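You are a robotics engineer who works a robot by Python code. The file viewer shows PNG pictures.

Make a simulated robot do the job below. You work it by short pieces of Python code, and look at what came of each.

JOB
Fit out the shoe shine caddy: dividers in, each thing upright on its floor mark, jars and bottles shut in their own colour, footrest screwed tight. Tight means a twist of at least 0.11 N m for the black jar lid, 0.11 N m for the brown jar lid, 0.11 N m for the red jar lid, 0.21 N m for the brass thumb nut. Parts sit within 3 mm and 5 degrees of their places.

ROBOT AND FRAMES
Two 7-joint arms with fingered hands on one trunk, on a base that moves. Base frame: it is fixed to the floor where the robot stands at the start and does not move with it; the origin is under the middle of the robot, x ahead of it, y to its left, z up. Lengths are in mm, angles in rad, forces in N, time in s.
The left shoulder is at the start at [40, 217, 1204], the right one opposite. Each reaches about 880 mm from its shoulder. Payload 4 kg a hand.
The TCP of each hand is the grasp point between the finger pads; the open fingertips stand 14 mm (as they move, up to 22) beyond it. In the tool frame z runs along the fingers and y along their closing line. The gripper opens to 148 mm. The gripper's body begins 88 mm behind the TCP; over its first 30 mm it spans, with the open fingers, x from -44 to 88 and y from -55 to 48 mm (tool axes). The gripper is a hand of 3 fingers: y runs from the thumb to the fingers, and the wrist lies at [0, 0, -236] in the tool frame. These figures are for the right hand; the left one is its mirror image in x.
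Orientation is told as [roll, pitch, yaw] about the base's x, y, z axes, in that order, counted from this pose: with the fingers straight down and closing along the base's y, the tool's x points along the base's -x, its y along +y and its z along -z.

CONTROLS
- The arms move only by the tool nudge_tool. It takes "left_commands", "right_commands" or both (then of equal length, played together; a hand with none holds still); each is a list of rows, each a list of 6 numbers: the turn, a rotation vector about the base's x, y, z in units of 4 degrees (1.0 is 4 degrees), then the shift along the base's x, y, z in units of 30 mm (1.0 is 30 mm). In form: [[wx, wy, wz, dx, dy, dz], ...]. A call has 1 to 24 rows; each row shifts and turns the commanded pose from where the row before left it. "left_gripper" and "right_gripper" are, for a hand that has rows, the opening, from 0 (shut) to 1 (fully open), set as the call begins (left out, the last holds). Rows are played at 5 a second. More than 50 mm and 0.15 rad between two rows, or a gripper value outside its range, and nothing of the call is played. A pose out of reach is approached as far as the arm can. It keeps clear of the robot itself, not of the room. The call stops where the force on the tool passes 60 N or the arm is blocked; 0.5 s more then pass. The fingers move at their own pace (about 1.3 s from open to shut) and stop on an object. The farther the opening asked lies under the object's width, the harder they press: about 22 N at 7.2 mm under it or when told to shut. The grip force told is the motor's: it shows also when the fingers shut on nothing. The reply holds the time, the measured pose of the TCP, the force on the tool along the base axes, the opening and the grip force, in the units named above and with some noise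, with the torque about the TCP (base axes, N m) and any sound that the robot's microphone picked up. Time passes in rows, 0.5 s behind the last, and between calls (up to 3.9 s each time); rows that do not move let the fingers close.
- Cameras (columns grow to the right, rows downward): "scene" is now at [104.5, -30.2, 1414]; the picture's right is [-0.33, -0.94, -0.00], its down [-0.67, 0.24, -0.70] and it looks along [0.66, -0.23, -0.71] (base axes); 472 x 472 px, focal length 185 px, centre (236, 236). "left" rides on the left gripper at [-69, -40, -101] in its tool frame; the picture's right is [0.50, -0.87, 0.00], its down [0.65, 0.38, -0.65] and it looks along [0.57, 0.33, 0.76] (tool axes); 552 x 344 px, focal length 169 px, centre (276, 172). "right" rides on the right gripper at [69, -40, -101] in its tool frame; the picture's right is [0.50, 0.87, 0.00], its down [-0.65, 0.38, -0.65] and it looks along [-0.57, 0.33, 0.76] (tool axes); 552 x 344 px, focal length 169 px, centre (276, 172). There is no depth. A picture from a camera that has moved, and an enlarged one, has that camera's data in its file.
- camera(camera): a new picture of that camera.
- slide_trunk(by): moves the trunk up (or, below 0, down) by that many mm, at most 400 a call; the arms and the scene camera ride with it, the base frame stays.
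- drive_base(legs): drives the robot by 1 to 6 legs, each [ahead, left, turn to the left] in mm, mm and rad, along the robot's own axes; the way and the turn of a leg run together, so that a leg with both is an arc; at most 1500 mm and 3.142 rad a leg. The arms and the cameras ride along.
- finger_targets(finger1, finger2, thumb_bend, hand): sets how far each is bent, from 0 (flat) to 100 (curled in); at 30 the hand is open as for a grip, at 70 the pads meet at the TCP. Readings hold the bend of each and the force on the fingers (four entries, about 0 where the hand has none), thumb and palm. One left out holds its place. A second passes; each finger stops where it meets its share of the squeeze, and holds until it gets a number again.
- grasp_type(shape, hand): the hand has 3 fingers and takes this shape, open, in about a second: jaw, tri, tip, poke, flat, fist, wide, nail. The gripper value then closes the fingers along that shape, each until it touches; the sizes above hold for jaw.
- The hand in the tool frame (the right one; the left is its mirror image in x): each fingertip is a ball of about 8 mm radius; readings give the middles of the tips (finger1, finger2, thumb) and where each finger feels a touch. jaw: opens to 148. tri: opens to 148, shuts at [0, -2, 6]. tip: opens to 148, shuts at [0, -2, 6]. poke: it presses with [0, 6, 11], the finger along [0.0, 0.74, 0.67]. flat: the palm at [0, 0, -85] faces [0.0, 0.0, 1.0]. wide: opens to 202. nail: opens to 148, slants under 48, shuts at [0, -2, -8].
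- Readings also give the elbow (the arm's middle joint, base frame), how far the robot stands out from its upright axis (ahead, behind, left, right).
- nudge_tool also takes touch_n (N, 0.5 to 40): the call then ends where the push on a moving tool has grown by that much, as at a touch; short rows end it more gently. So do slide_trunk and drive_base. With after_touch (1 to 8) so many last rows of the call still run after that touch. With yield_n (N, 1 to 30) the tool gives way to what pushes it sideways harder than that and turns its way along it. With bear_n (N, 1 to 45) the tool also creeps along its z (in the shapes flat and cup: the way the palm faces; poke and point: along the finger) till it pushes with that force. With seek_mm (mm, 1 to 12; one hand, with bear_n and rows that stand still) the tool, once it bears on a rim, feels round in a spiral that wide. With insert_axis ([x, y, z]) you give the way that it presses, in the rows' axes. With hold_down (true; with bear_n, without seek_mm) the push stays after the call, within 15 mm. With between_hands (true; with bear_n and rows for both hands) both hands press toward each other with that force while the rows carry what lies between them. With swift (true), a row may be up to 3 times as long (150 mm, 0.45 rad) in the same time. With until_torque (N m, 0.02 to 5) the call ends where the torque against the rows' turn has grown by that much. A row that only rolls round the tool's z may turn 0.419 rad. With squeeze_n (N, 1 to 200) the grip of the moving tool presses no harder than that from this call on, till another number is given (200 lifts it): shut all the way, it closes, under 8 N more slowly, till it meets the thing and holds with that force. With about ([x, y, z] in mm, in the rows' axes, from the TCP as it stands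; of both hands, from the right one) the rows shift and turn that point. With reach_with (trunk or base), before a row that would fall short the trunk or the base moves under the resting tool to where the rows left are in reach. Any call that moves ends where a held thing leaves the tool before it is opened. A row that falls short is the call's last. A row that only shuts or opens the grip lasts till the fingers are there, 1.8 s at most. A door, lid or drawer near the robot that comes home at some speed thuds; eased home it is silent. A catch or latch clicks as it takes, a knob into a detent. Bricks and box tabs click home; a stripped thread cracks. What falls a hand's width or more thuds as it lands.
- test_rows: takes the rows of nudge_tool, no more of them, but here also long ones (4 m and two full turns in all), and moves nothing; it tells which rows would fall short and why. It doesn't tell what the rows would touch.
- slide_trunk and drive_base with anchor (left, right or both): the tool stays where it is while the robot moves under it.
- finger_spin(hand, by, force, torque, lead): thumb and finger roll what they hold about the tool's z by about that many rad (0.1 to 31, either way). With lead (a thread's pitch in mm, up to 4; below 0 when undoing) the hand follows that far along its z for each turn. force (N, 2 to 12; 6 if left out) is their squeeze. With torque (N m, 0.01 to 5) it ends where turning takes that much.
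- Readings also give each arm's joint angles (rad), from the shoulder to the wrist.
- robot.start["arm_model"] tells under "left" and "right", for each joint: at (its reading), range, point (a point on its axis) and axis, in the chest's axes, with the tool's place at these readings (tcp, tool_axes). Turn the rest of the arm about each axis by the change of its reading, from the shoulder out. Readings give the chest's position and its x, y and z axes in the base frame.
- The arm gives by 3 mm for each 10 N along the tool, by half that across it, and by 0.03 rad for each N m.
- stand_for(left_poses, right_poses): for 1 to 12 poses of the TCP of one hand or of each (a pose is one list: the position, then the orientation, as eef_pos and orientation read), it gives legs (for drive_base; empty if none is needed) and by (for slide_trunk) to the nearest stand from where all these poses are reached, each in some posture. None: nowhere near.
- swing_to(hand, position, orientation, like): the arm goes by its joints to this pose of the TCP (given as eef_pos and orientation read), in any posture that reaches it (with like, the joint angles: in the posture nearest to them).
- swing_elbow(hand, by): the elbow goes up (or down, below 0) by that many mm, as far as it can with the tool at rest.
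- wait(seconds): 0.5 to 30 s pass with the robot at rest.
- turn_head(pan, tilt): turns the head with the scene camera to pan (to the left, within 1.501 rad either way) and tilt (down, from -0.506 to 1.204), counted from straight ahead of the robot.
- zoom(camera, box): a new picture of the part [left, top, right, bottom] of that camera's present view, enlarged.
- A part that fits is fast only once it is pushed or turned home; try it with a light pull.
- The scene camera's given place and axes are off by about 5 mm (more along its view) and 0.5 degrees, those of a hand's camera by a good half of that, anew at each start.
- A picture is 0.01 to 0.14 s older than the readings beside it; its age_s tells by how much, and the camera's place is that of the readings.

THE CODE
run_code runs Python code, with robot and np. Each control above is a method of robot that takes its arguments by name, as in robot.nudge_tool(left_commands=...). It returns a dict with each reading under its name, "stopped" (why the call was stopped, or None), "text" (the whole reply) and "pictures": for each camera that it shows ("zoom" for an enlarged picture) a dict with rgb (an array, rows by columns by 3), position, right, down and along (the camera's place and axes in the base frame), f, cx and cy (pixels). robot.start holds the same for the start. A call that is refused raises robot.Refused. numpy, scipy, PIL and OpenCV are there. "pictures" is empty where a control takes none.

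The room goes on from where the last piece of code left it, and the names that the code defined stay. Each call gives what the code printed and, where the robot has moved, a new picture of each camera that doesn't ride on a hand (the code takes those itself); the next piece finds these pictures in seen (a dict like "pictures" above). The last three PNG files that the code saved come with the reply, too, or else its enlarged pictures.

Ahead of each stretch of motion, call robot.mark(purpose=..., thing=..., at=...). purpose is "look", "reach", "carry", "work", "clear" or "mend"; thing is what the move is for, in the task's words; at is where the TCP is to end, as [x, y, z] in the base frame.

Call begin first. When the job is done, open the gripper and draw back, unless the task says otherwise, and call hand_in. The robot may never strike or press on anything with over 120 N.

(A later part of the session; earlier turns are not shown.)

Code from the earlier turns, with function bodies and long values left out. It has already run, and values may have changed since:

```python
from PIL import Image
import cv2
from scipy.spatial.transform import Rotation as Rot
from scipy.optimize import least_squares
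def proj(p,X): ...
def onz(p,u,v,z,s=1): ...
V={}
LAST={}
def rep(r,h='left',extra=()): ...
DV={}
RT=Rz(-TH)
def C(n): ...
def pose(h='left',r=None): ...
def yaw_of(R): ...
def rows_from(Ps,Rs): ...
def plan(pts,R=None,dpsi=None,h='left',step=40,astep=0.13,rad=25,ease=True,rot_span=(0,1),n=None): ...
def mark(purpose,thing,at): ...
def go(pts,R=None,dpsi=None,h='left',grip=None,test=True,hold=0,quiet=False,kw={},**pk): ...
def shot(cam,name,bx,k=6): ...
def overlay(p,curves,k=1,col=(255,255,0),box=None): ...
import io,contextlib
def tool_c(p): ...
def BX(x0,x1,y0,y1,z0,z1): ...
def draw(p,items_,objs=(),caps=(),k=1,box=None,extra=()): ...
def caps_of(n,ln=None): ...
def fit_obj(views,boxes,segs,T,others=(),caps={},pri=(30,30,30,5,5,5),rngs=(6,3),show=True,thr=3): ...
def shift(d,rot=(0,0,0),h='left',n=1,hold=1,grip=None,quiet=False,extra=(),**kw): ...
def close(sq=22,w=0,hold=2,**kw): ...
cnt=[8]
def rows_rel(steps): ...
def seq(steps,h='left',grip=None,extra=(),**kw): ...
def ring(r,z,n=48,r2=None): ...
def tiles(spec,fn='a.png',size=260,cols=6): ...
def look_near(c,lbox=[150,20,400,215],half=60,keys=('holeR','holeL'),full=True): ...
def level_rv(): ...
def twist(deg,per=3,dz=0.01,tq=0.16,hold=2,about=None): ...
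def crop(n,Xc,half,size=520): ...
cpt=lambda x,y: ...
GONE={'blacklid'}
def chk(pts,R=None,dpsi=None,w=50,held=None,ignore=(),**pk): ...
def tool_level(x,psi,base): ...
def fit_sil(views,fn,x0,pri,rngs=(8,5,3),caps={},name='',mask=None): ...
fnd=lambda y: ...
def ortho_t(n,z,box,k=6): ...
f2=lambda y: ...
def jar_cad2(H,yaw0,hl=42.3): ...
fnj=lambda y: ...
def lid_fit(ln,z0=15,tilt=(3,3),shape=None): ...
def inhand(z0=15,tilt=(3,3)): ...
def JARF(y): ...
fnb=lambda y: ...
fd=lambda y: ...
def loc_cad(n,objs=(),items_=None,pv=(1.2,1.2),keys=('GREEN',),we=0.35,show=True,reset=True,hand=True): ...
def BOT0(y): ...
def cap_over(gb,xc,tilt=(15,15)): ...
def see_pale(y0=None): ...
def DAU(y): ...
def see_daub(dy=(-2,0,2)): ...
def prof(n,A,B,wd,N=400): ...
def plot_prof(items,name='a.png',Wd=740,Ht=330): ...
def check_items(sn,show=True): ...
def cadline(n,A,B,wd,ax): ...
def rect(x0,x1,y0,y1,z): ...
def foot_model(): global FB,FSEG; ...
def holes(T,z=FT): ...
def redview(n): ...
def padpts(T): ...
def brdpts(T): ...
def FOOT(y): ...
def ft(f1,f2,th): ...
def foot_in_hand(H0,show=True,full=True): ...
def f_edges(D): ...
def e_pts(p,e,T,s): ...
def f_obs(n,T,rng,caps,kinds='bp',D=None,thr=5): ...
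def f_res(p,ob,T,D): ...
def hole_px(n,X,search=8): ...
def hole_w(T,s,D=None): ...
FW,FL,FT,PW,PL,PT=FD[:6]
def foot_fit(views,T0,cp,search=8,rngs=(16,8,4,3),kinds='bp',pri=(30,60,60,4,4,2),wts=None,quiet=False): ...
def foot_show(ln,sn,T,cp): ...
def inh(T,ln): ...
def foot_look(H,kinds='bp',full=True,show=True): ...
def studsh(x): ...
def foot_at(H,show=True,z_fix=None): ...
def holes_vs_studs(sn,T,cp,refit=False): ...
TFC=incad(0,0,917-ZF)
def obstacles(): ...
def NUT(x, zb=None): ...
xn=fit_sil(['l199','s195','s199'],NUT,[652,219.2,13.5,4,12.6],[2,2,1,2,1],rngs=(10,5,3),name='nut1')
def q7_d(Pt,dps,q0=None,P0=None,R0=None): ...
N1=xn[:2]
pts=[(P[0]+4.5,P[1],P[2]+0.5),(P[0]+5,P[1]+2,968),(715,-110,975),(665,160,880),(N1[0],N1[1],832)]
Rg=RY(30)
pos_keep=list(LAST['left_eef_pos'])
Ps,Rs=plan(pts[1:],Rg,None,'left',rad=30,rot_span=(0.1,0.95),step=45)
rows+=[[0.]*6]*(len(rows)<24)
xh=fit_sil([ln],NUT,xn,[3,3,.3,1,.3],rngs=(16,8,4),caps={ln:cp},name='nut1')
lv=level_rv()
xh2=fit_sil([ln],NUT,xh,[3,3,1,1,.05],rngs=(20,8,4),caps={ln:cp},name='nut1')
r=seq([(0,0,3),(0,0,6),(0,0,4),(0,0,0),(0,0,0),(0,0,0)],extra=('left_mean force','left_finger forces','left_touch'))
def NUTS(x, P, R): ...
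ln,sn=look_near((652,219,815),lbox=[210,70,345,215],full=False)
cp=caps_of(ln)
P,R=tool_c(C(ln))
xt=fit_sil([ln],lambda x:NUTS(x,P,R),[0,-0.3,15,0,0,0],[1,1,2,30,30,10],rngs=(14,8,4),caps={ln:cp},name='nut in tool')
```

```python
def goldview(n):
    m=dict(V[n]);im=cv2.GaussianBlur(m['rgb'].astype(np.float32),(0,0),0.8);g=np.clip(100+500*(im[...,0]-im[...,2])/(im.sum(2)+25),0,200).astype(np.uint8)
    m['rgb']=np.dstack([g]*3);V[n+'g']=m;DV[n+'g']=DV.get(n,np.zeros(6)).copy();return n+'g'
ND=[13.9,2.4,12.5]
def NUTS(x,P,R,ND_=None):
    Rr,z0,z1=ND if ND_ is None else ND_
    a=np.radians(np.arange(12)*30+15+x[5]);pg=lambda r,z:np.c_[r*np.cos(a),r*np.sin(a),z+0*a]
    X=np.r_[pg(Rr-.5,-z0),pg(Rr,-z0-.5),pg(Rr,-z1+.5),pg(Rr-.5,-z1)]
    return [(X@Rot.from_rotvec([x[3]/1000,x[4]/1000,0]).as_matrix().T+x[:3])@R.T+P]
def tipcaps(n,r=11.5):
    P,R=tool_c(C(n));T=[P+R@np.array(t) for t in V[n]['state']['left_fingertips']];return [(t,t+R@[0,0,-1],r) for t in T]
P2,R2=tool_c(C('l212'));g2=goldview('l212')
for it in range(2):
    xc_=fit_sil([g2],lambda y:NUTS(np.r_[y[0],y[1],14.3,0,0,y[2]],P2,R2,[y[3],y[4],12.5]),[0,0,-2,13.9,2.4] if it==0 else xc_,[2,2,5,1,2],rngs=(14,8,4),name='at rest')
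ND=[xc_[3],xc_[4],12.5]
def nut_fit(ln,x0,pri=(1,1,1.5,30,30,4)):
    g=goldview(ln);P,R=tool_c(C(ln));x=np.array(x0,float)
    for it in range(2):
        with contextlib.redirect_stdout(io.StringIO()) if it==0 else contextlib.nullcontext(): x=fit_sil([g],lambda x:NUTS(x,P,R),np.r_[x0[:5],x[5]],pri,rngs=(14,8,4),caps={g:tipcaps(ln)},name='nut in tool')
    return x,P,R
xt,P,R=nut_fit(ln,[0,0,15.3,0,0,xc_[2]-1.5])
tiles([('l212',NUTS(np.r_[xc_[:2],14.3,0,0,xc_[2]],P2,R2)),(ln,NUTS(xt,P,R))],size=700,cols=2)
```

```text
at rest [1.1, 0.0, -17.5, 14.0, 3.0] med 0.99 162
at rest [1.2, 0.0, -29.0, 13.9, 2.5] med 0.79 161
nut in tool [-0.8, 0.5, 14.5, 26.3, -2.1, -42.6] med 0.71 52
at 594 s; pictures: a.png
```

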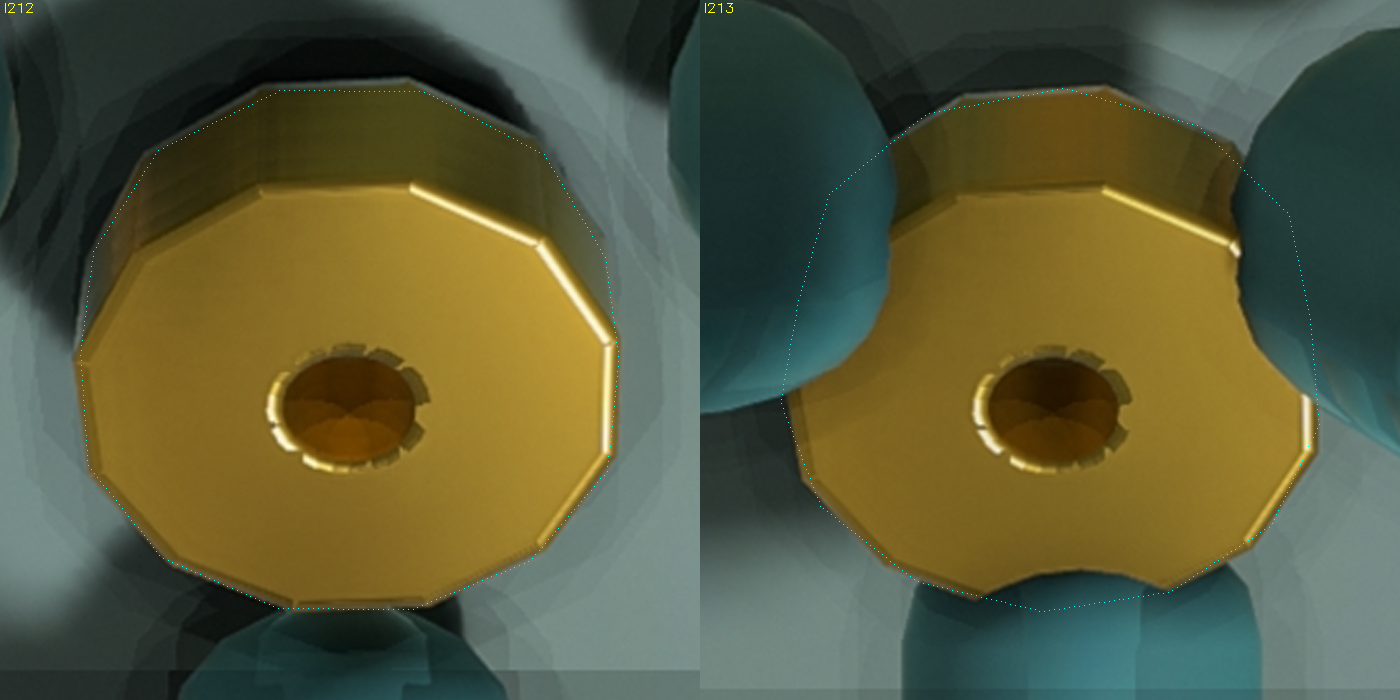

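```python
def untile(n,Xs,pts,size=700):
    p=C(n);q=np.concatenate([proj(p,X) for X in Xs]);c=(q.min(0)+q.max(0))/2;hw_=(q.max(0)-q.min(0)).max()/2*1.3;k=size/2/hw_
    return {key:(np.array(v,float)+.5-size/2)/k+c for key,v in pts.items()}
# vertex i lies at tool angle 210+15+30*i (i=0: next to the camera); 't' top, 'b' bottom of the rim
def npt(key,x,D):
    if key=='c': X=np.array([0,0,-D[2]+.4])
    else:
        a=np.radians(225+30*key[1]+x[5]);X=np.array([D[0]*np.cos(a),D[0]*np.sin(a),-(D[2]-.4) if key[0]=='t' else -D[1]-.4])
    return Rot.from_rotvec([x[3]/1000,x[4]/1000,0]).as_matrix()@X+x[:3]
A_=untile('l212',NUTS(np.r_[xc_[:2],14.3,0,0,xc_[2]],P2,R2),{('b',-1):(263,84),('b',0):(408,78),('t',-1):(260,187),('t',0):(413,184),('t',1):(541,241),('t',2):(617,341),('t',3):(616,456),('t',4):(543,549),('t',5):(430,605),('t',6):(293,608),('t',7):(172,564),('t',8):(90,470),('t',9):(76,361),'c':(349,409)})
B_=untile(ln,NUTS(xt,P,R),{('b',-1):(263,94),('b',0):(406,86),('t',-1):(253,195),('t',0):(404,186),('t',3):(617,451),('t',4):(551,546),('t',7):(192,566),('t',8):(103,481),'c':(354,410)})
pa,pb_=C('l212'),C(ln)
f=lambda y:np.concatenate([proj(pa,P2+R2@npt(k,np.r_[y[0],y[1],14.3,0,0,y[2]],[y[3],y[4],12.5]))-q for k,q in A_.items()])
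s=least_squares(f,[1,0,-2,13.9,2.4]);print(s.x.round(2).tolist(),np.round(s.fun,1).tolist());ND=[s.x[3],s.x[4],12.5];xa=s.x
f=lambda x:np.r_[np.concatenate([proj(pb_,P+R@npt(k,x,ND))-q for k,q in B_.items()]),(x-[0,0,15.3,0,0,0])/[1.5,1.5,2,60,60,20]]
s=least_squares(f,[0,0,15.3,0,0,-3]);print(s.x.round(1).tolist(),np.round(s.fun,1).tolist());xt=s.x
tiles([('l212',NUTS(np.r_[xa[:2],14.3,0,0,xa[2]],P2,R2)),(ln,NUTS(xt,P,R))],size=700,cols=2)
```

```text
[0.99, -0.1, -2.52, 13.98, 2.26] [0.4, -0.0, 0.1, 0.0, -0.1, 0.1, -0.3, -1.2, 1.4, -0.6, -0.1, 0.3, -1.0, -0.4, -0.1, 0.1, -1.3, -0.4, 0.1, 0.3, 0.1, -0.5, 0.7, 1.7, -0.1, 0.5, -0.1, 0.2]
[-0.7, 0.5, 14.8, 15.6, 2.8, -4.6] [0.2, 0.1, -0.6, -0.5, 0.4, 0.0, -0.3, -0.2, -0.2, 0.2, 0.4, -0.0, -1.0, -0.1, 1.3, -0.2, -0.2, 0.7, -0.4, 0.3, -0.3, 0.3, 0.0, -0.2]
at 594 s; pictures: a.png
```

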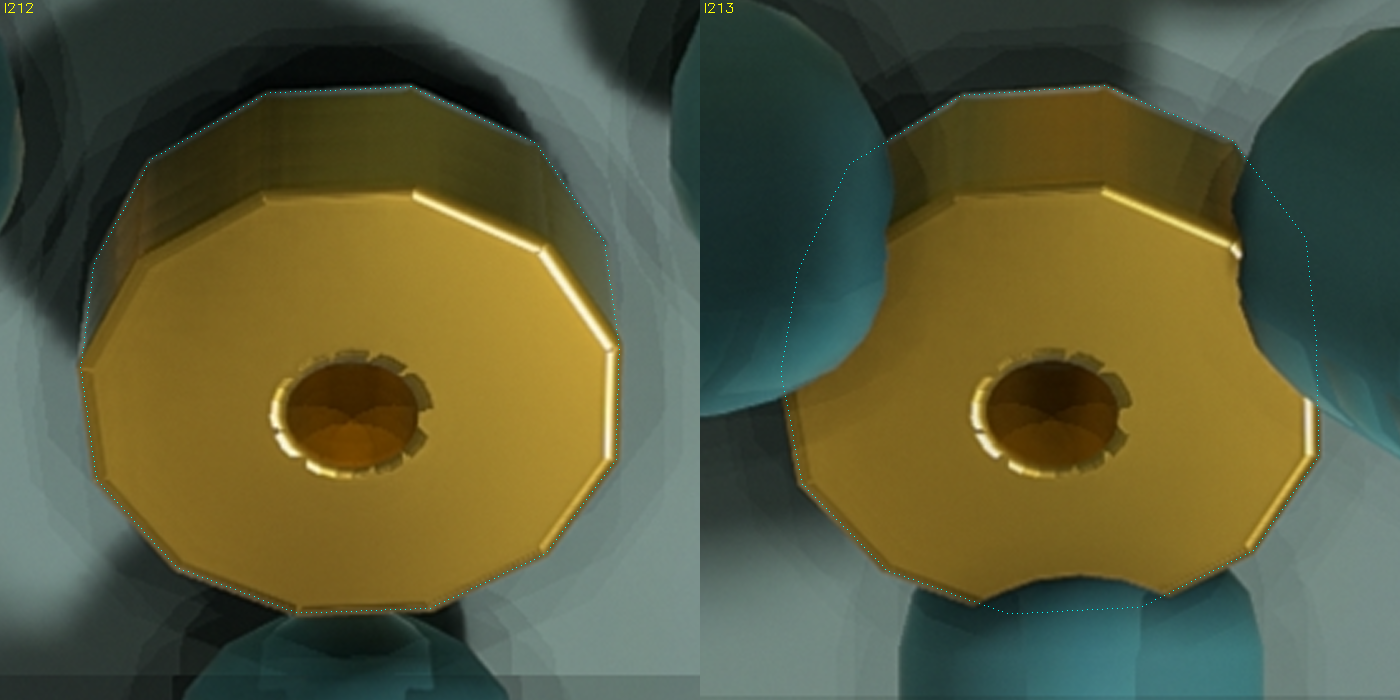

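```python
GONE.add('nut1');SL=cpt(0,152.6);SR=cpt(0,-152.6)
xt[3:5]*=0.7
Pg,Rg=tool_level(xt[:5],120,(*SL,937.6+23));print(Pg,yaw_of(Rg))
P,R=pose();pts=[(P[0]+2,P[1]-10,865),(705,-20,975),tuple(Pg)]
chk(pts,Rg,w=23,rad=60,rot_span=(0.05,0.92),step=42)
r=go(pts,Rg,rad=60,rot_span=(0.05,0.92),step=42,hold=2);print(r['left_finger forces'])
ln,sn=look_near((*SL,950),lbox=[160,0,400,215],full=False);shot('scene',sn,(650,800,-470,-90,785,985));DV[sn]=DV['s200'].copy()
P,R=tool_c(C(ln));stud=lambda c:[np.r_[ring(2.9,927.5),ring(2.9,937.0),ring(2.1,937.7)]+[c[0],c[1],0]]
tiles([(ln,NUTS(xt,P,R)+stud(SL)),(sn,NUTS(xt,P,R)+stud(SL))],size=750,cols=2)
Image.fromarray(draw(crop(ln,(*SL,935),50,900),[(FSEG,TFC)],[(FB,TFC)],extra=holes(TFC,FT))).save('b.png')
```

```text
[ 726.  -131.1  975.4] 119.99938516150216
clear: [('post+1', 23.3, [722, -112, 975]), ('blocks', 30.7, [653, 217, 815]), ('rest', 33.1, [725, -127, 975]), ('bars', 60.9, [653, 217, 815]), ('rim', 63.6, [653, 217, 815]), ('blueb', 86.6, [726, -131, 975])] 16 rows
t 599.0 stop None | left uvz [ 727.9 -130.5  976.2] rpy [0.69, -0.06, 119.64] F [-1.   0.6 -1.5] Tq [-0.022, 0.001, -0.03] w 22.2 gf 14.2
[14.9, 12.6, 0.0, 0.1, 11.6, 0.0]
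at 599 s; pictures: scene, a.png, b.png
```

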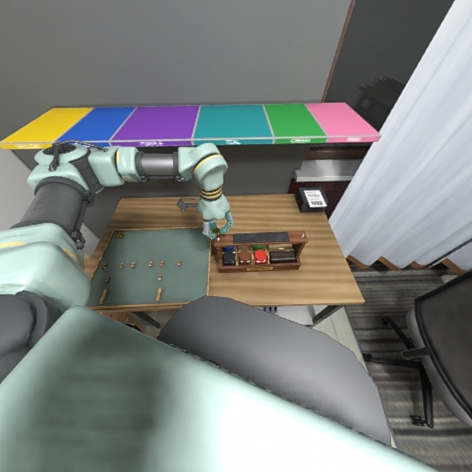

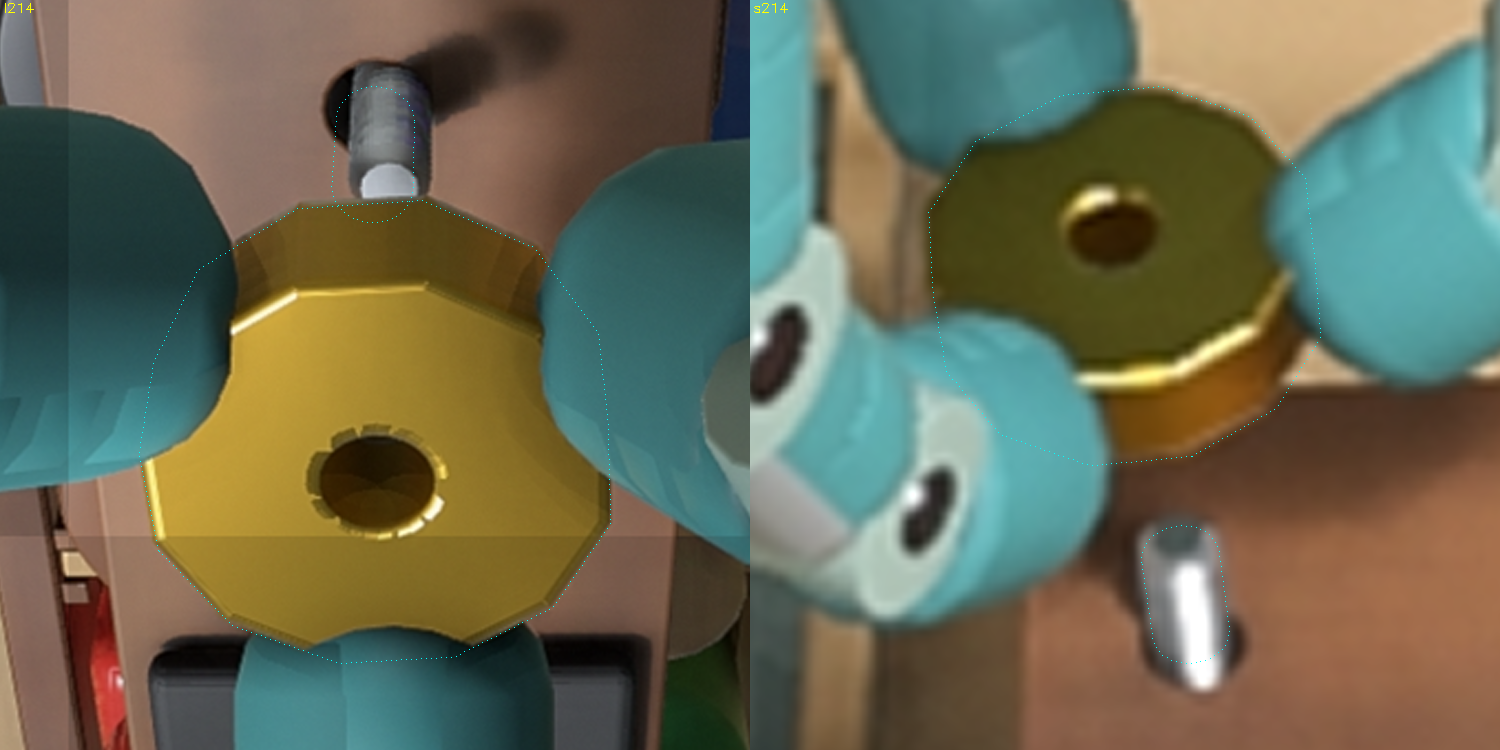

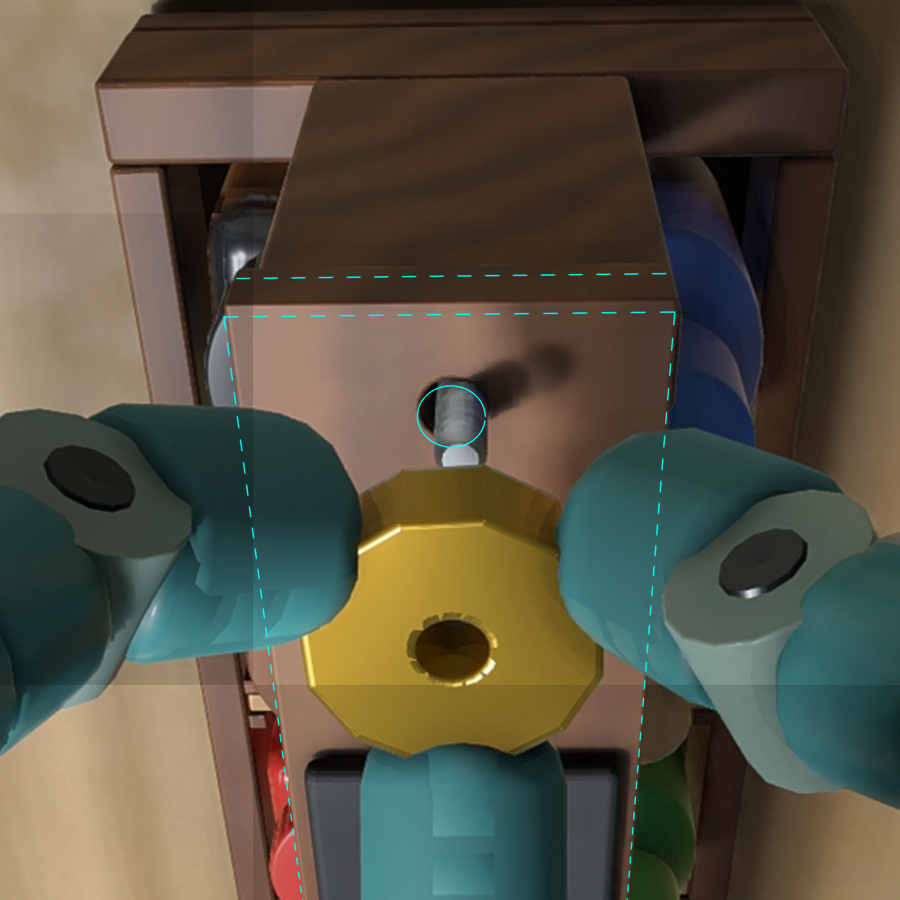

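```python
def stud_top(ln,S,z=937.7,search=3.5):
    p=C(ln);X=np.r_[S,z];q=proj(p,X);sc=p['f']/((X-p['position'])@p['along']);return q,sc
q=untile(ln,NUTS(xt,P,R)+stud(SL),{'s':(388.5,183)},750)['s'];Sh=onz(C(ln),q[0],q[1],937.7);print('stud by hand cam',Sh,'nut base',P+R@xt[:3],'nut-stud',P+R@xt[:3]-Sh)
q=untile(sn,NUTS(xt,P,R)+stud(SL),{'s':(1179-750,541),'c':(1111-750,228)},750);Ss=onz(C(sn),*q['s'],937.7);zt=(P+R@npt('c',xt,ND))[2];Nc=onz(C(sn),*q['c'],zt)
print('scene: stud',Ss,'nut top',Nc,'nut base-stud',Nc+R@(xt[:3]-npt('c',xt,ND))-Ss)
def endseg(s):
    w,l,t=FW-.25,FL-.25,FT-.25
    return [((-w+1,s*l,t),(w-1,s*l,t)),((w,s*l,t),(w,s*(l-60),t)),((-w,s*l,t),(-w,s*(l-60),t)),((-PW+2,s*PL,FT+.3),(PW-2,s*PL,FT+.3))][:3]
def end_fit(ln,s,T0,show=True):
    cp=caps_of(ln);P,R=tool_c(C(ln));nb=([BX(-14.5,14.5,-14.5,14.5,-13,0)],(P+R@xt[:3],R))
    T=fit_obj([ln],FB[:1],endseg(s),T0,others=[nb],caps={ln:cp},pri=(.05,.05,4,3,3,.02),rngs=(14,8,4),show=False)
    if show: Image.fromarray(draw(crop(ln,hole_w(T,s)+[0,0,5],45,800),[(endseg(s),T)],[nb],cp)).save('b.png')
    return T
T1=end_fit(ln,1,(TFC[0]+[0.4,1.2,0],TFC[1]));SB=T1[1].T@(Sh-T1[0]);print('stud in the board frame',SB,hole_w(T1,1))
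```

```text
stud by hand cam [ 726.3 -130.2  937.7] nut base [ 726.1 -129.6  961.8] nut-stud [-0.1  0.5 24.1]
scene: stud [ 726.  -130.8  937.7] nut top [ 726.6 -129.   973.9] nut base-stud [ 0.6  1.8 24.1]
stud in the board frame [  0.9 152.   20.7] [ 725.4 -129.5  927.6]
at 599 s; pictures: b.png
```

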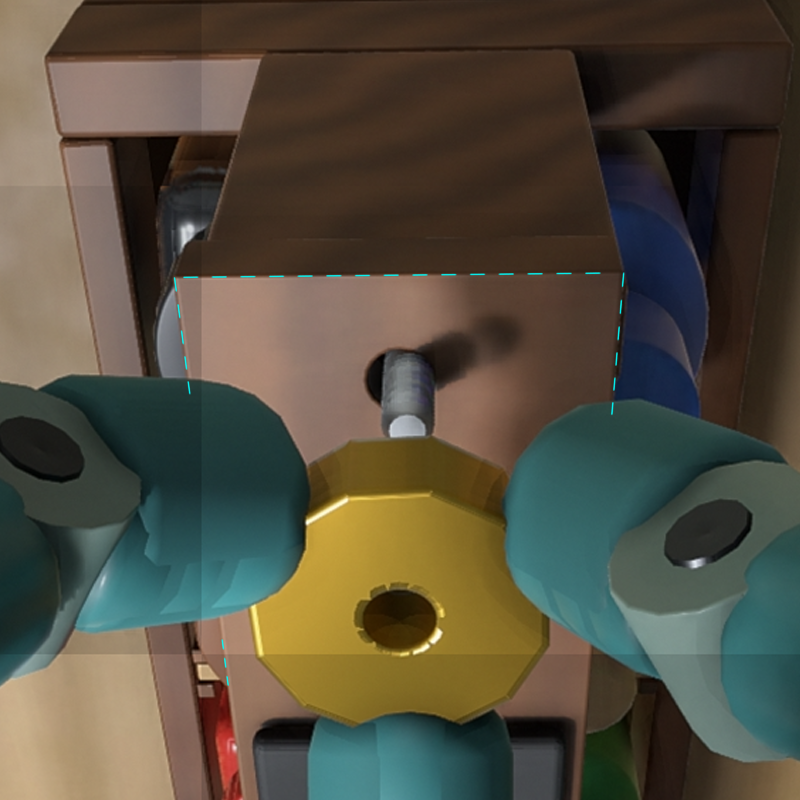

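```python
def dark_px(n,X,search=4,rr=3.3):
    """centre of the nut's bore: the dark blob inside the bright chamfer"""
    p=C(n);q=proj(p,X);sc=p['f']/((X-p['position'])@p['along']);im=crop(n,X,8,320);g=cv2.GaussianBlur(im['rgb'][...,1].astype(np.float32),(0,0),3)
    return im,g
def nut_over(s,Sscene,SB,T0):
    S=cpt(0,s*152.6);ln,sn=look_near((*S,950),lbox=[160,0,400,215],full=False);shot('scene',sn,(650,800,-470,-90,785,985));DV[sn]=DV['s200'].copy()
    P,R=tool_c(C(ln));T=end_fit(ln,s,T0,show=False);Sh=T[0]+T[1]@SB;print('hand: nut base-stud',P+R@xt[:3]-Sh,'tool',P)
    Ct=P+R@npt('c',xt,ND);ax=np.r_[Sscene[:2],Ct[2]]
    a=overlay(crop(sn,ax,20,740),[ring(3.3,0,49)+ax,ring(13.75,0,49)+ax],col=(0,255,255))
    b=draw(crop(ln,np.r_[Sh[:2],938],36,740),[(endseg(s),T)],extra=[ring(3.3,0,49)+np.r_[Sh[:2],Ct[2]]]+[X[-12:] for X in NUTS(xt,P,R)])
    Image.fromarray(np.hstack([b,a])).save('a.png');return ln,sn,T,ax
SsL=Ss.copy()
r=seq([(0,-0.5,-4),(0,-0.6,-8),(0,-0.4,-6),(0,0,-3),(0,0,0),(0,0,0)])
ln,sn,T1,ax=nut_over(1,SsL,SB,T1)
```

```text
t 600.3 stop None | left uvz [ 724.4 -131.3  955.4] rpy [0.69, -0.17, 119.64] F [-0.3  0.1  0.1] Tq [-0.024, 0.055, -0.05] w 22.3 gf 14.2
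hand: nut base-stud [-1.6 -0.5  4.9] tool [ 726.  -131.5  957.3]
at 600 s; pictures: scene, a.png
```

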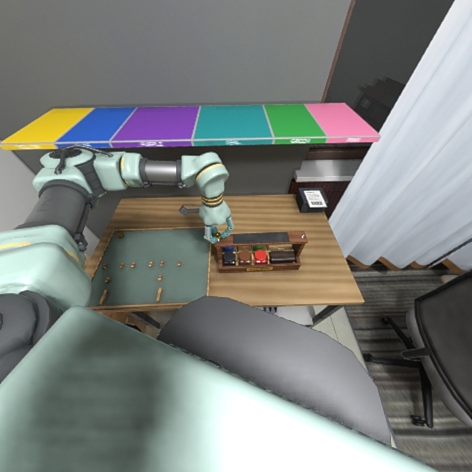

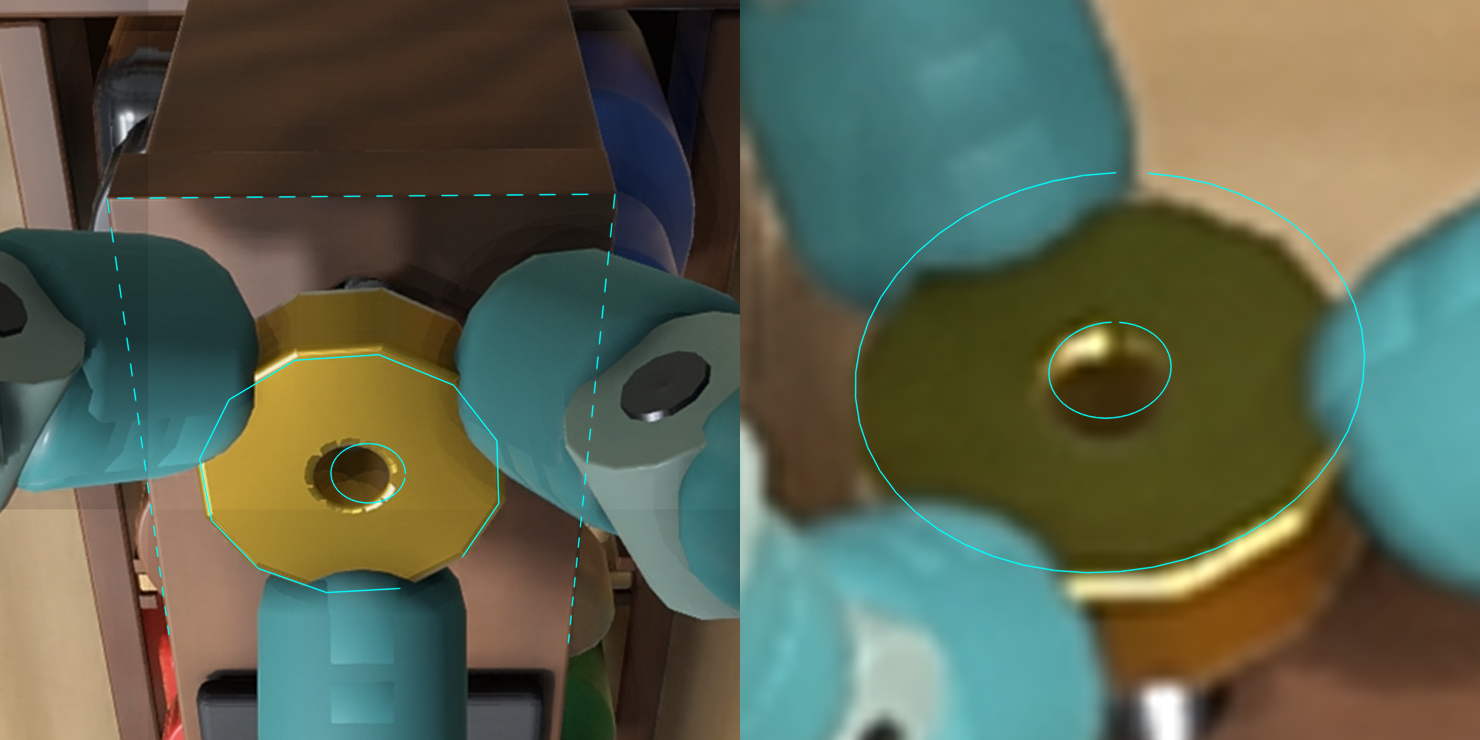

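```python
r=seq([(0.7,0,-1),(0.6,0,-1),(0,0,0),(0,0,0)],touch_n=2.5)
ln,sn,T1,ax=nut_over(1,SsL,SB,T1)
```

```text
t 601.3 stop None | left uvz [ 726.2 -132.   953.4] rpy [0.69, -0.06, 119.64] F [0.  0.  0.2] Tq [-0.032, -0.003, -0.01] w 22.3 gf 13.6
hand: nut base-stud [-0.6 -0.9  1.5] tool [ 726.1 -131.6  953.9]
at 601 s; pictures: scene, a.png
```

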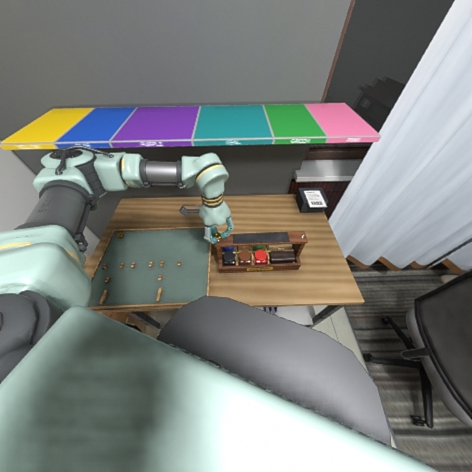

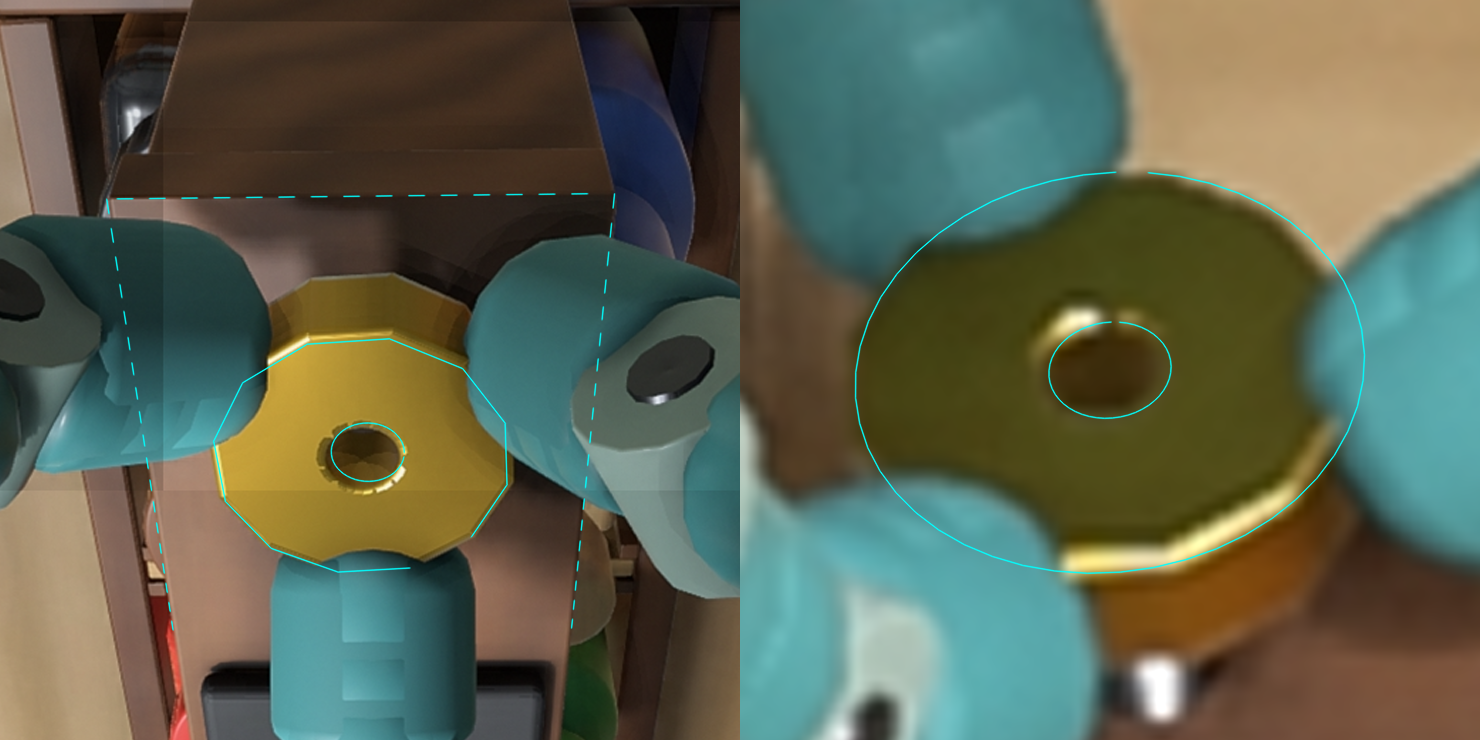

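```python
r=seq([(0.2,0,-1.0)]+[(0,0,-1.0)]*13,touch_n=2.5,extra=('left_finger forces',))
ln,sn,T1,ax=nut_over(1,SsL,SB,T1)
```

```text
t 603.8 stop stopped in row 10 (left hand): the force on the tool changed by as much as was asked; the commanded pose now lies on the row's line, as far along as the tool got | left uvz [ 727.6 -130.1  945.7] rpy [0.69, -0.06, 119.64] F [ 1.4 -1.8 -1.7] Tq [-0.014, -0.017, 0.02] w 22.3 gf 14.7
    left_finger forces [15.2, 13.7, 0.0, 0.1, 12.9, 0.0]
hand: nut base-stud [-0.  -0.6 -7. ] tool [ 726.8 -132.1  945.5]
at 604 s; pictures: scene, a.png
```

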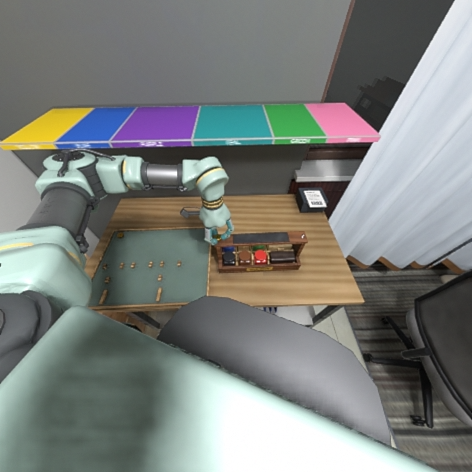

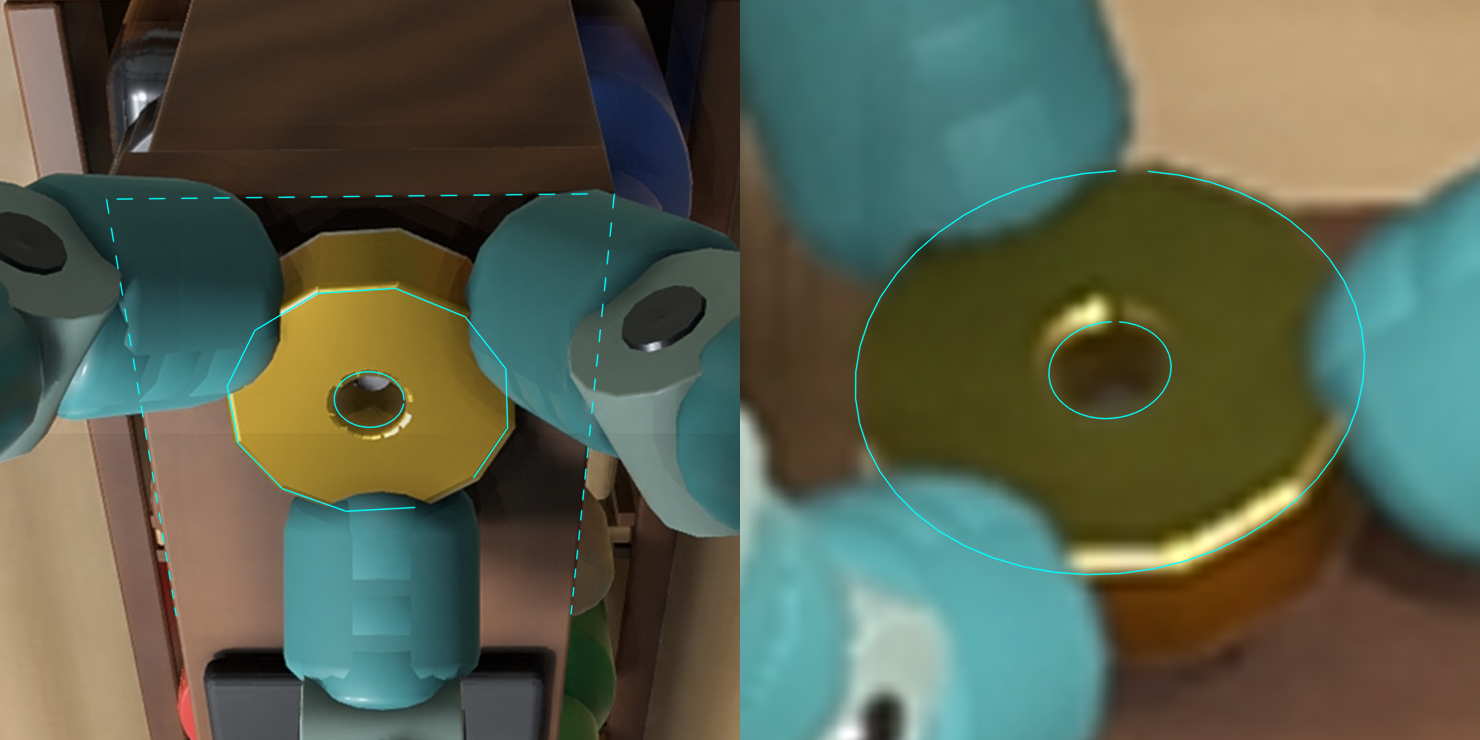

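```python
mark('work','brass thumb nut',(726,-131,942))
P,R=pose();ab=R@xt[:3];ab[2]=0
print(LAST['left_joint angles'])
r=twist(-120,per=8,dz=0.004,tq=0.1,hold=3,about=ab)
def nut_see(s):
    S=cpt(0,s*152.6);ln,sn=look_near((*S,950),lbox=[160,0,400,215],full=False);shot('scene',sn,(650,800,-470,-90,785,985));DV[sn]=DV['s200'].copy()
    P,R=tool_c(C(ln));print('tool',P,'psi',round(yaw_of(R),1))
    a=overlay(crop(ln,P+R@[0,0,8],26,740),[X[-12:] for X in NUTS(xt,P,R)],col=(0,255,255));b=crop(sn,(*S,935),30,740)['rgb']
    Image.fromarray(np.hstack([a,b])).save('a.png');return ln,sn
ln,sn=nut_see(1)
```

```text
[1.412, 0.831, -1.616, 1.955, -2.264, 1.752, 1.504]
t 607.6 stop None | left uvz [ 724.7 -131.8  944.9] rpy [0.86, -0.06, 0.07] F [-2.1 -1.1 -2.6] Tq [-0.003, 0.032, 0.02] w 22.4 gf 19.5
   turned -119.6 q7 -0.438 ff [19.8, 17.5, 0.0, 0.1, 16.7, 0.1] [-1.36, 0.18, -3.0] [[-13.1, 7.4, 5.4], [9.4, 8.2, 5.7], [-0.8, -12.2, 5.4]]
tool [ 724.4 -131.7  945.2] psi 0.1
at 608 s; pictures: scene, a.png
```

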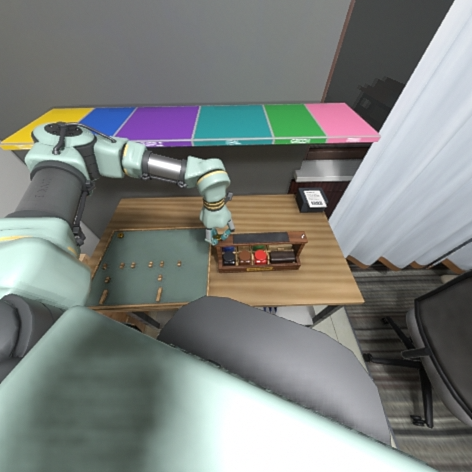

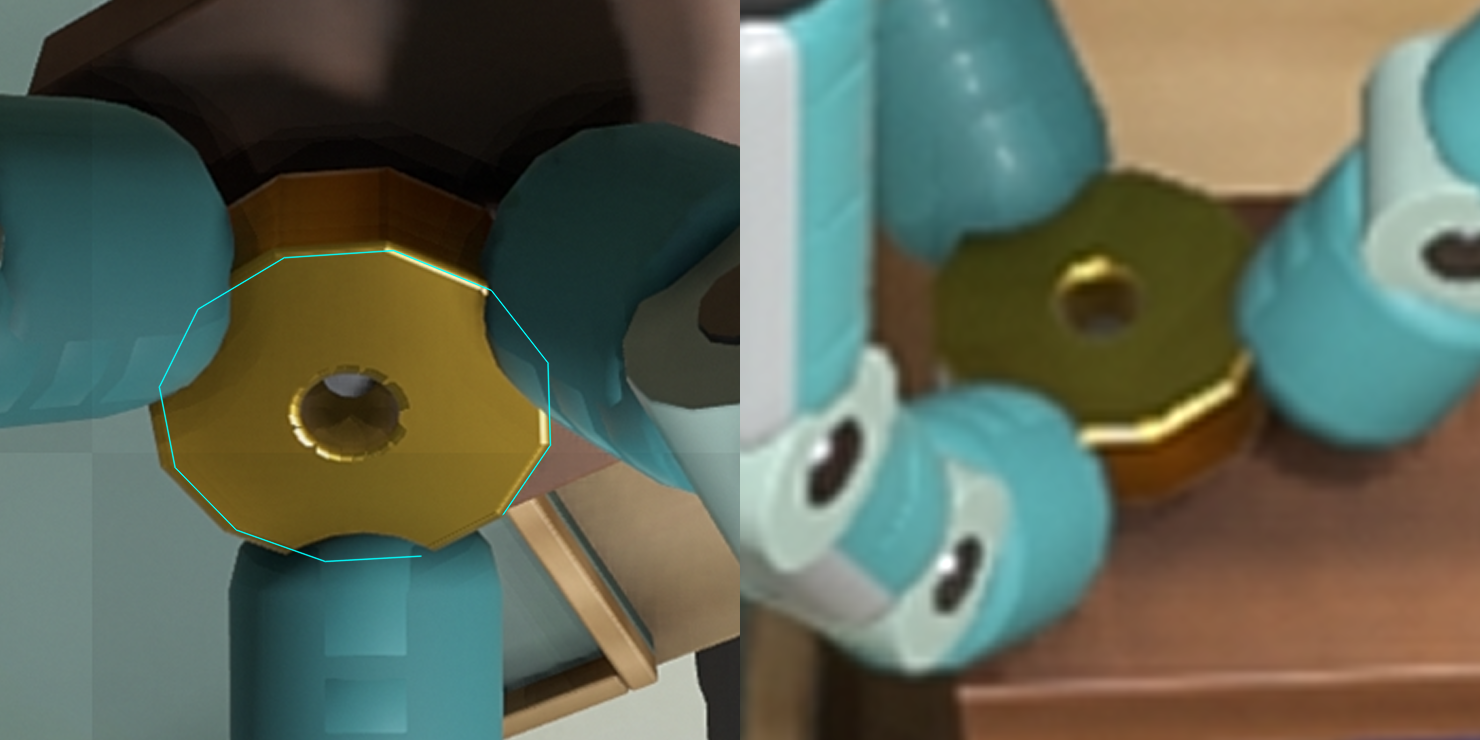

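```python
P,R=pose();ab=R@xt[:3];ab[2]=0
r=twist(-128,per=8,dz=0.012,tq=0.1,hold=3,about=ab)
ln,sn=nut_see(1)
```

```text
t 611.5 stop None | left uvz [ 725.7 -128.5  944.4] rpy [0.52, 0.0, -128.39] F [0.6 3.7 0.4] Tq [0.008, -0.018, 0.01] w 22.8 gf 20.0
   turned -128.5 q7 -2.574 ff [19.8, 18.0, 0.0, 0.0, 16.8, 0.0] [1.05, 2.43, 1.21] [[-11.9, 8.7, 4.8], [10.5, 8.1, 5.8], [-0.5, -13.4, 5.3]]
tool [ 726.5 -129.8  943.6] psi -128.4
at 612 s; pictures: scene, a.png
```

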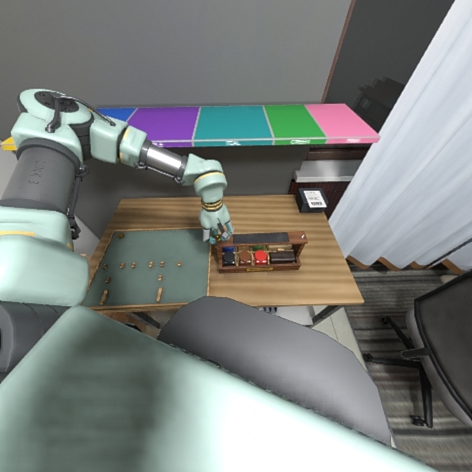

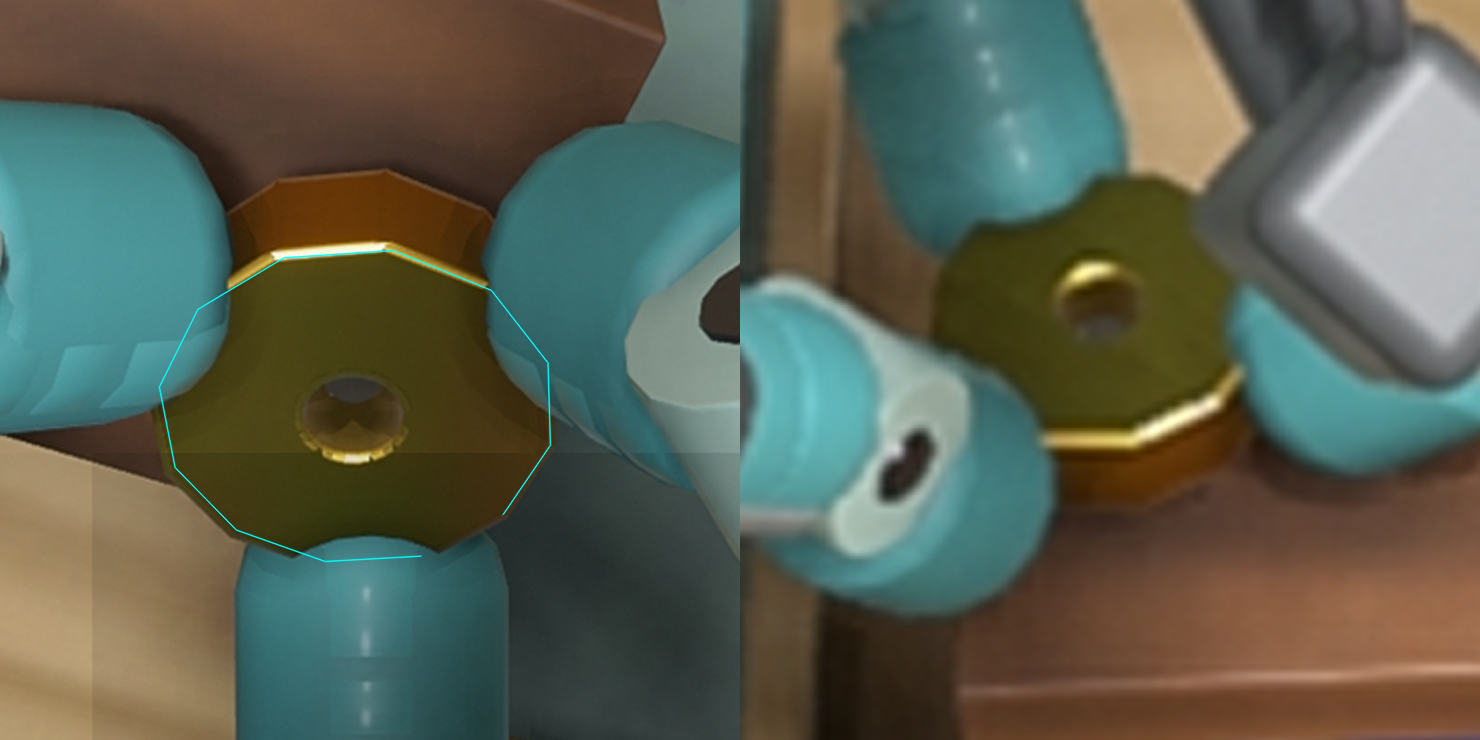

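```python
print(cnt)
def nut_z(n,S,z0=942.5):
    """height of the nut's top from the far edge of its top face and the bore, in the head view"""
    q=crop(n,np.r_[S,z0],20,800);return q
ims=[]
for n in('s217','s218','s219'):
    q=crop(n,np.r_[SsL[:2],942],18,500);ims.append(overlay(q,[ring(3.7,0,49)+np.r_[SsL[:2],943],ring(13.7,0,49)+np.r_[SsL[:2],943]],col=(0,255,255)));print(C(n)['position'])
Image.fromarray(np.hstack(ims)).save('a.png')
def shift_between(a,b,X,half):
    A=crop(a,X,half,200)['rgb'].astype(np.float32);B=crop(b,X,half*1.6,320)['rgb'].astype(np.float32)
    m=cv2.matchTemplate(B,A,cv2.TM_CCOEFF_NORMED);j,i=np.unravel_index(m.argmax(),m.shape);return (np.array([i,j])-60)*half/100,m.max()
for a,b in(('s217','s218'),('s218','s219'),('s217','s219')):
    d,c=shift_between(a,b,np.r_[SsL[:2],943],5.5);e,c2=shift_between(a,b,(700,-118,924),6);print(a,b,d,round(float(c),2),'board corner',e,round(float(c2),2),'dz',round(float((d[1]-e[1])/0.615),2))
```

```text
[219]
[ 330.3 -184.3 1455.9]
[ 329.6 -184.2 1455.9]
[ 329.7 -183.4 1458. ]
s217 s218 [0.2 0.3] 0.95 board corner [0.8 0.9] 0.91 dz -1.02
s218 s219 [0.1 0.2] 0.96 board corner [-0.9 -3.6] 0.76 dz 6.12
s217 s219 [0.3 0.4] 0.91 board corner [-0.1 -3.4] 0.75 dz 6.19
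at 612 s; pictures: a.png
```

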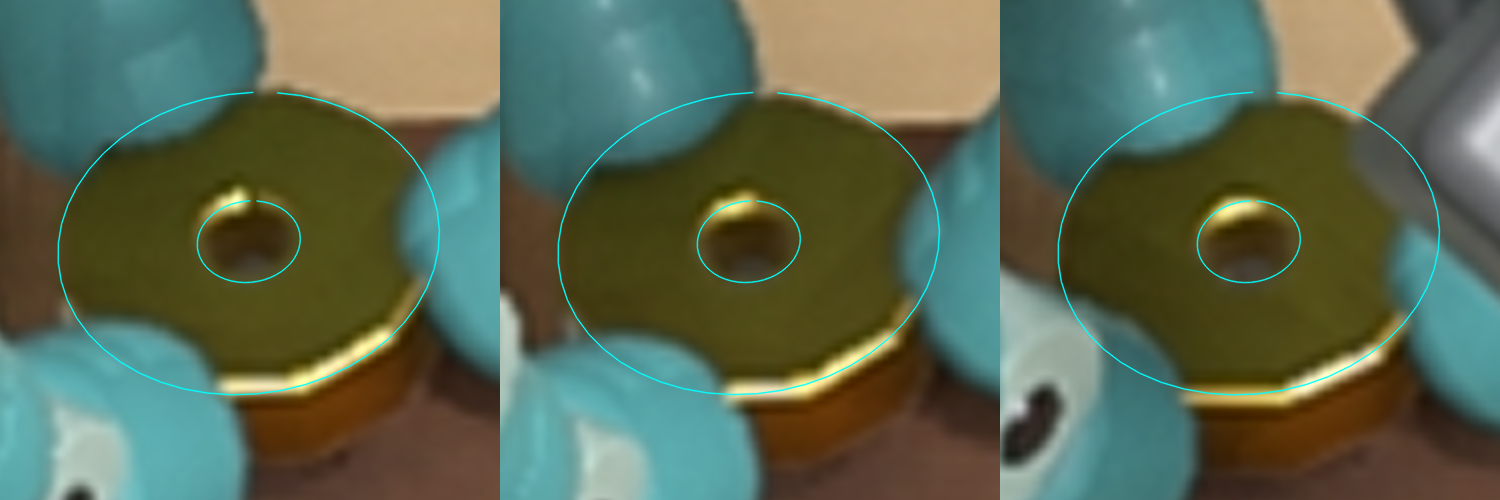

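```python
def rewind(deg,d=(0,0,0),w=37,per=22):
    lv=level_rv();n=int(np.ceil(deg/per));wts=np.minimum(np.minimum(np.arange(n+2)+1,n+2-np.arange(n+2)),2.0);wts=wts/wts.sum()*deg
    rows=rows_rel([(0,0,0),(*d,*lv)]+[(0,0,0,0,0,a) for a in wts]+[(0,0,0)])
    t=robot.test_rows(left_commands=rows)
    if 'every row is in reach' not in t['text']: raise RuntimeError(t['text'])
    r=robot.nudge_tool(left_commands=rows,left_gripper=w/148);rep(r,'left',('left_finger forces','left_joint angles'));return r
P,R=pose();d=R@[-0.8,0.5,0];d[2]=0.9;print(d)
r=rewind(330,d)
ln,sn=nut_see(1)
```

```text
[-0.1 -0.9  0.9]
t 617.0 stop None | left uvz [ 726.3 -131.8  943.8] rpy [0.17, -0.34, -158.02] F [ 0.2 -0.5 -1.1] Tq [-0.025, 0.033, -0.01] w 36.2 gf 0.1
    left_finger forces [0.1, 0.0, 0.0, 0.0, 0.0, 0.1]
    left_joint angles [1.222, 0.819, -1.353, 1.965, -2.454, 1.977, 2.81]
tool [ 725.7 -132.   945.2] psi -158.0
at 617 s; pictures: scene, a.png
```

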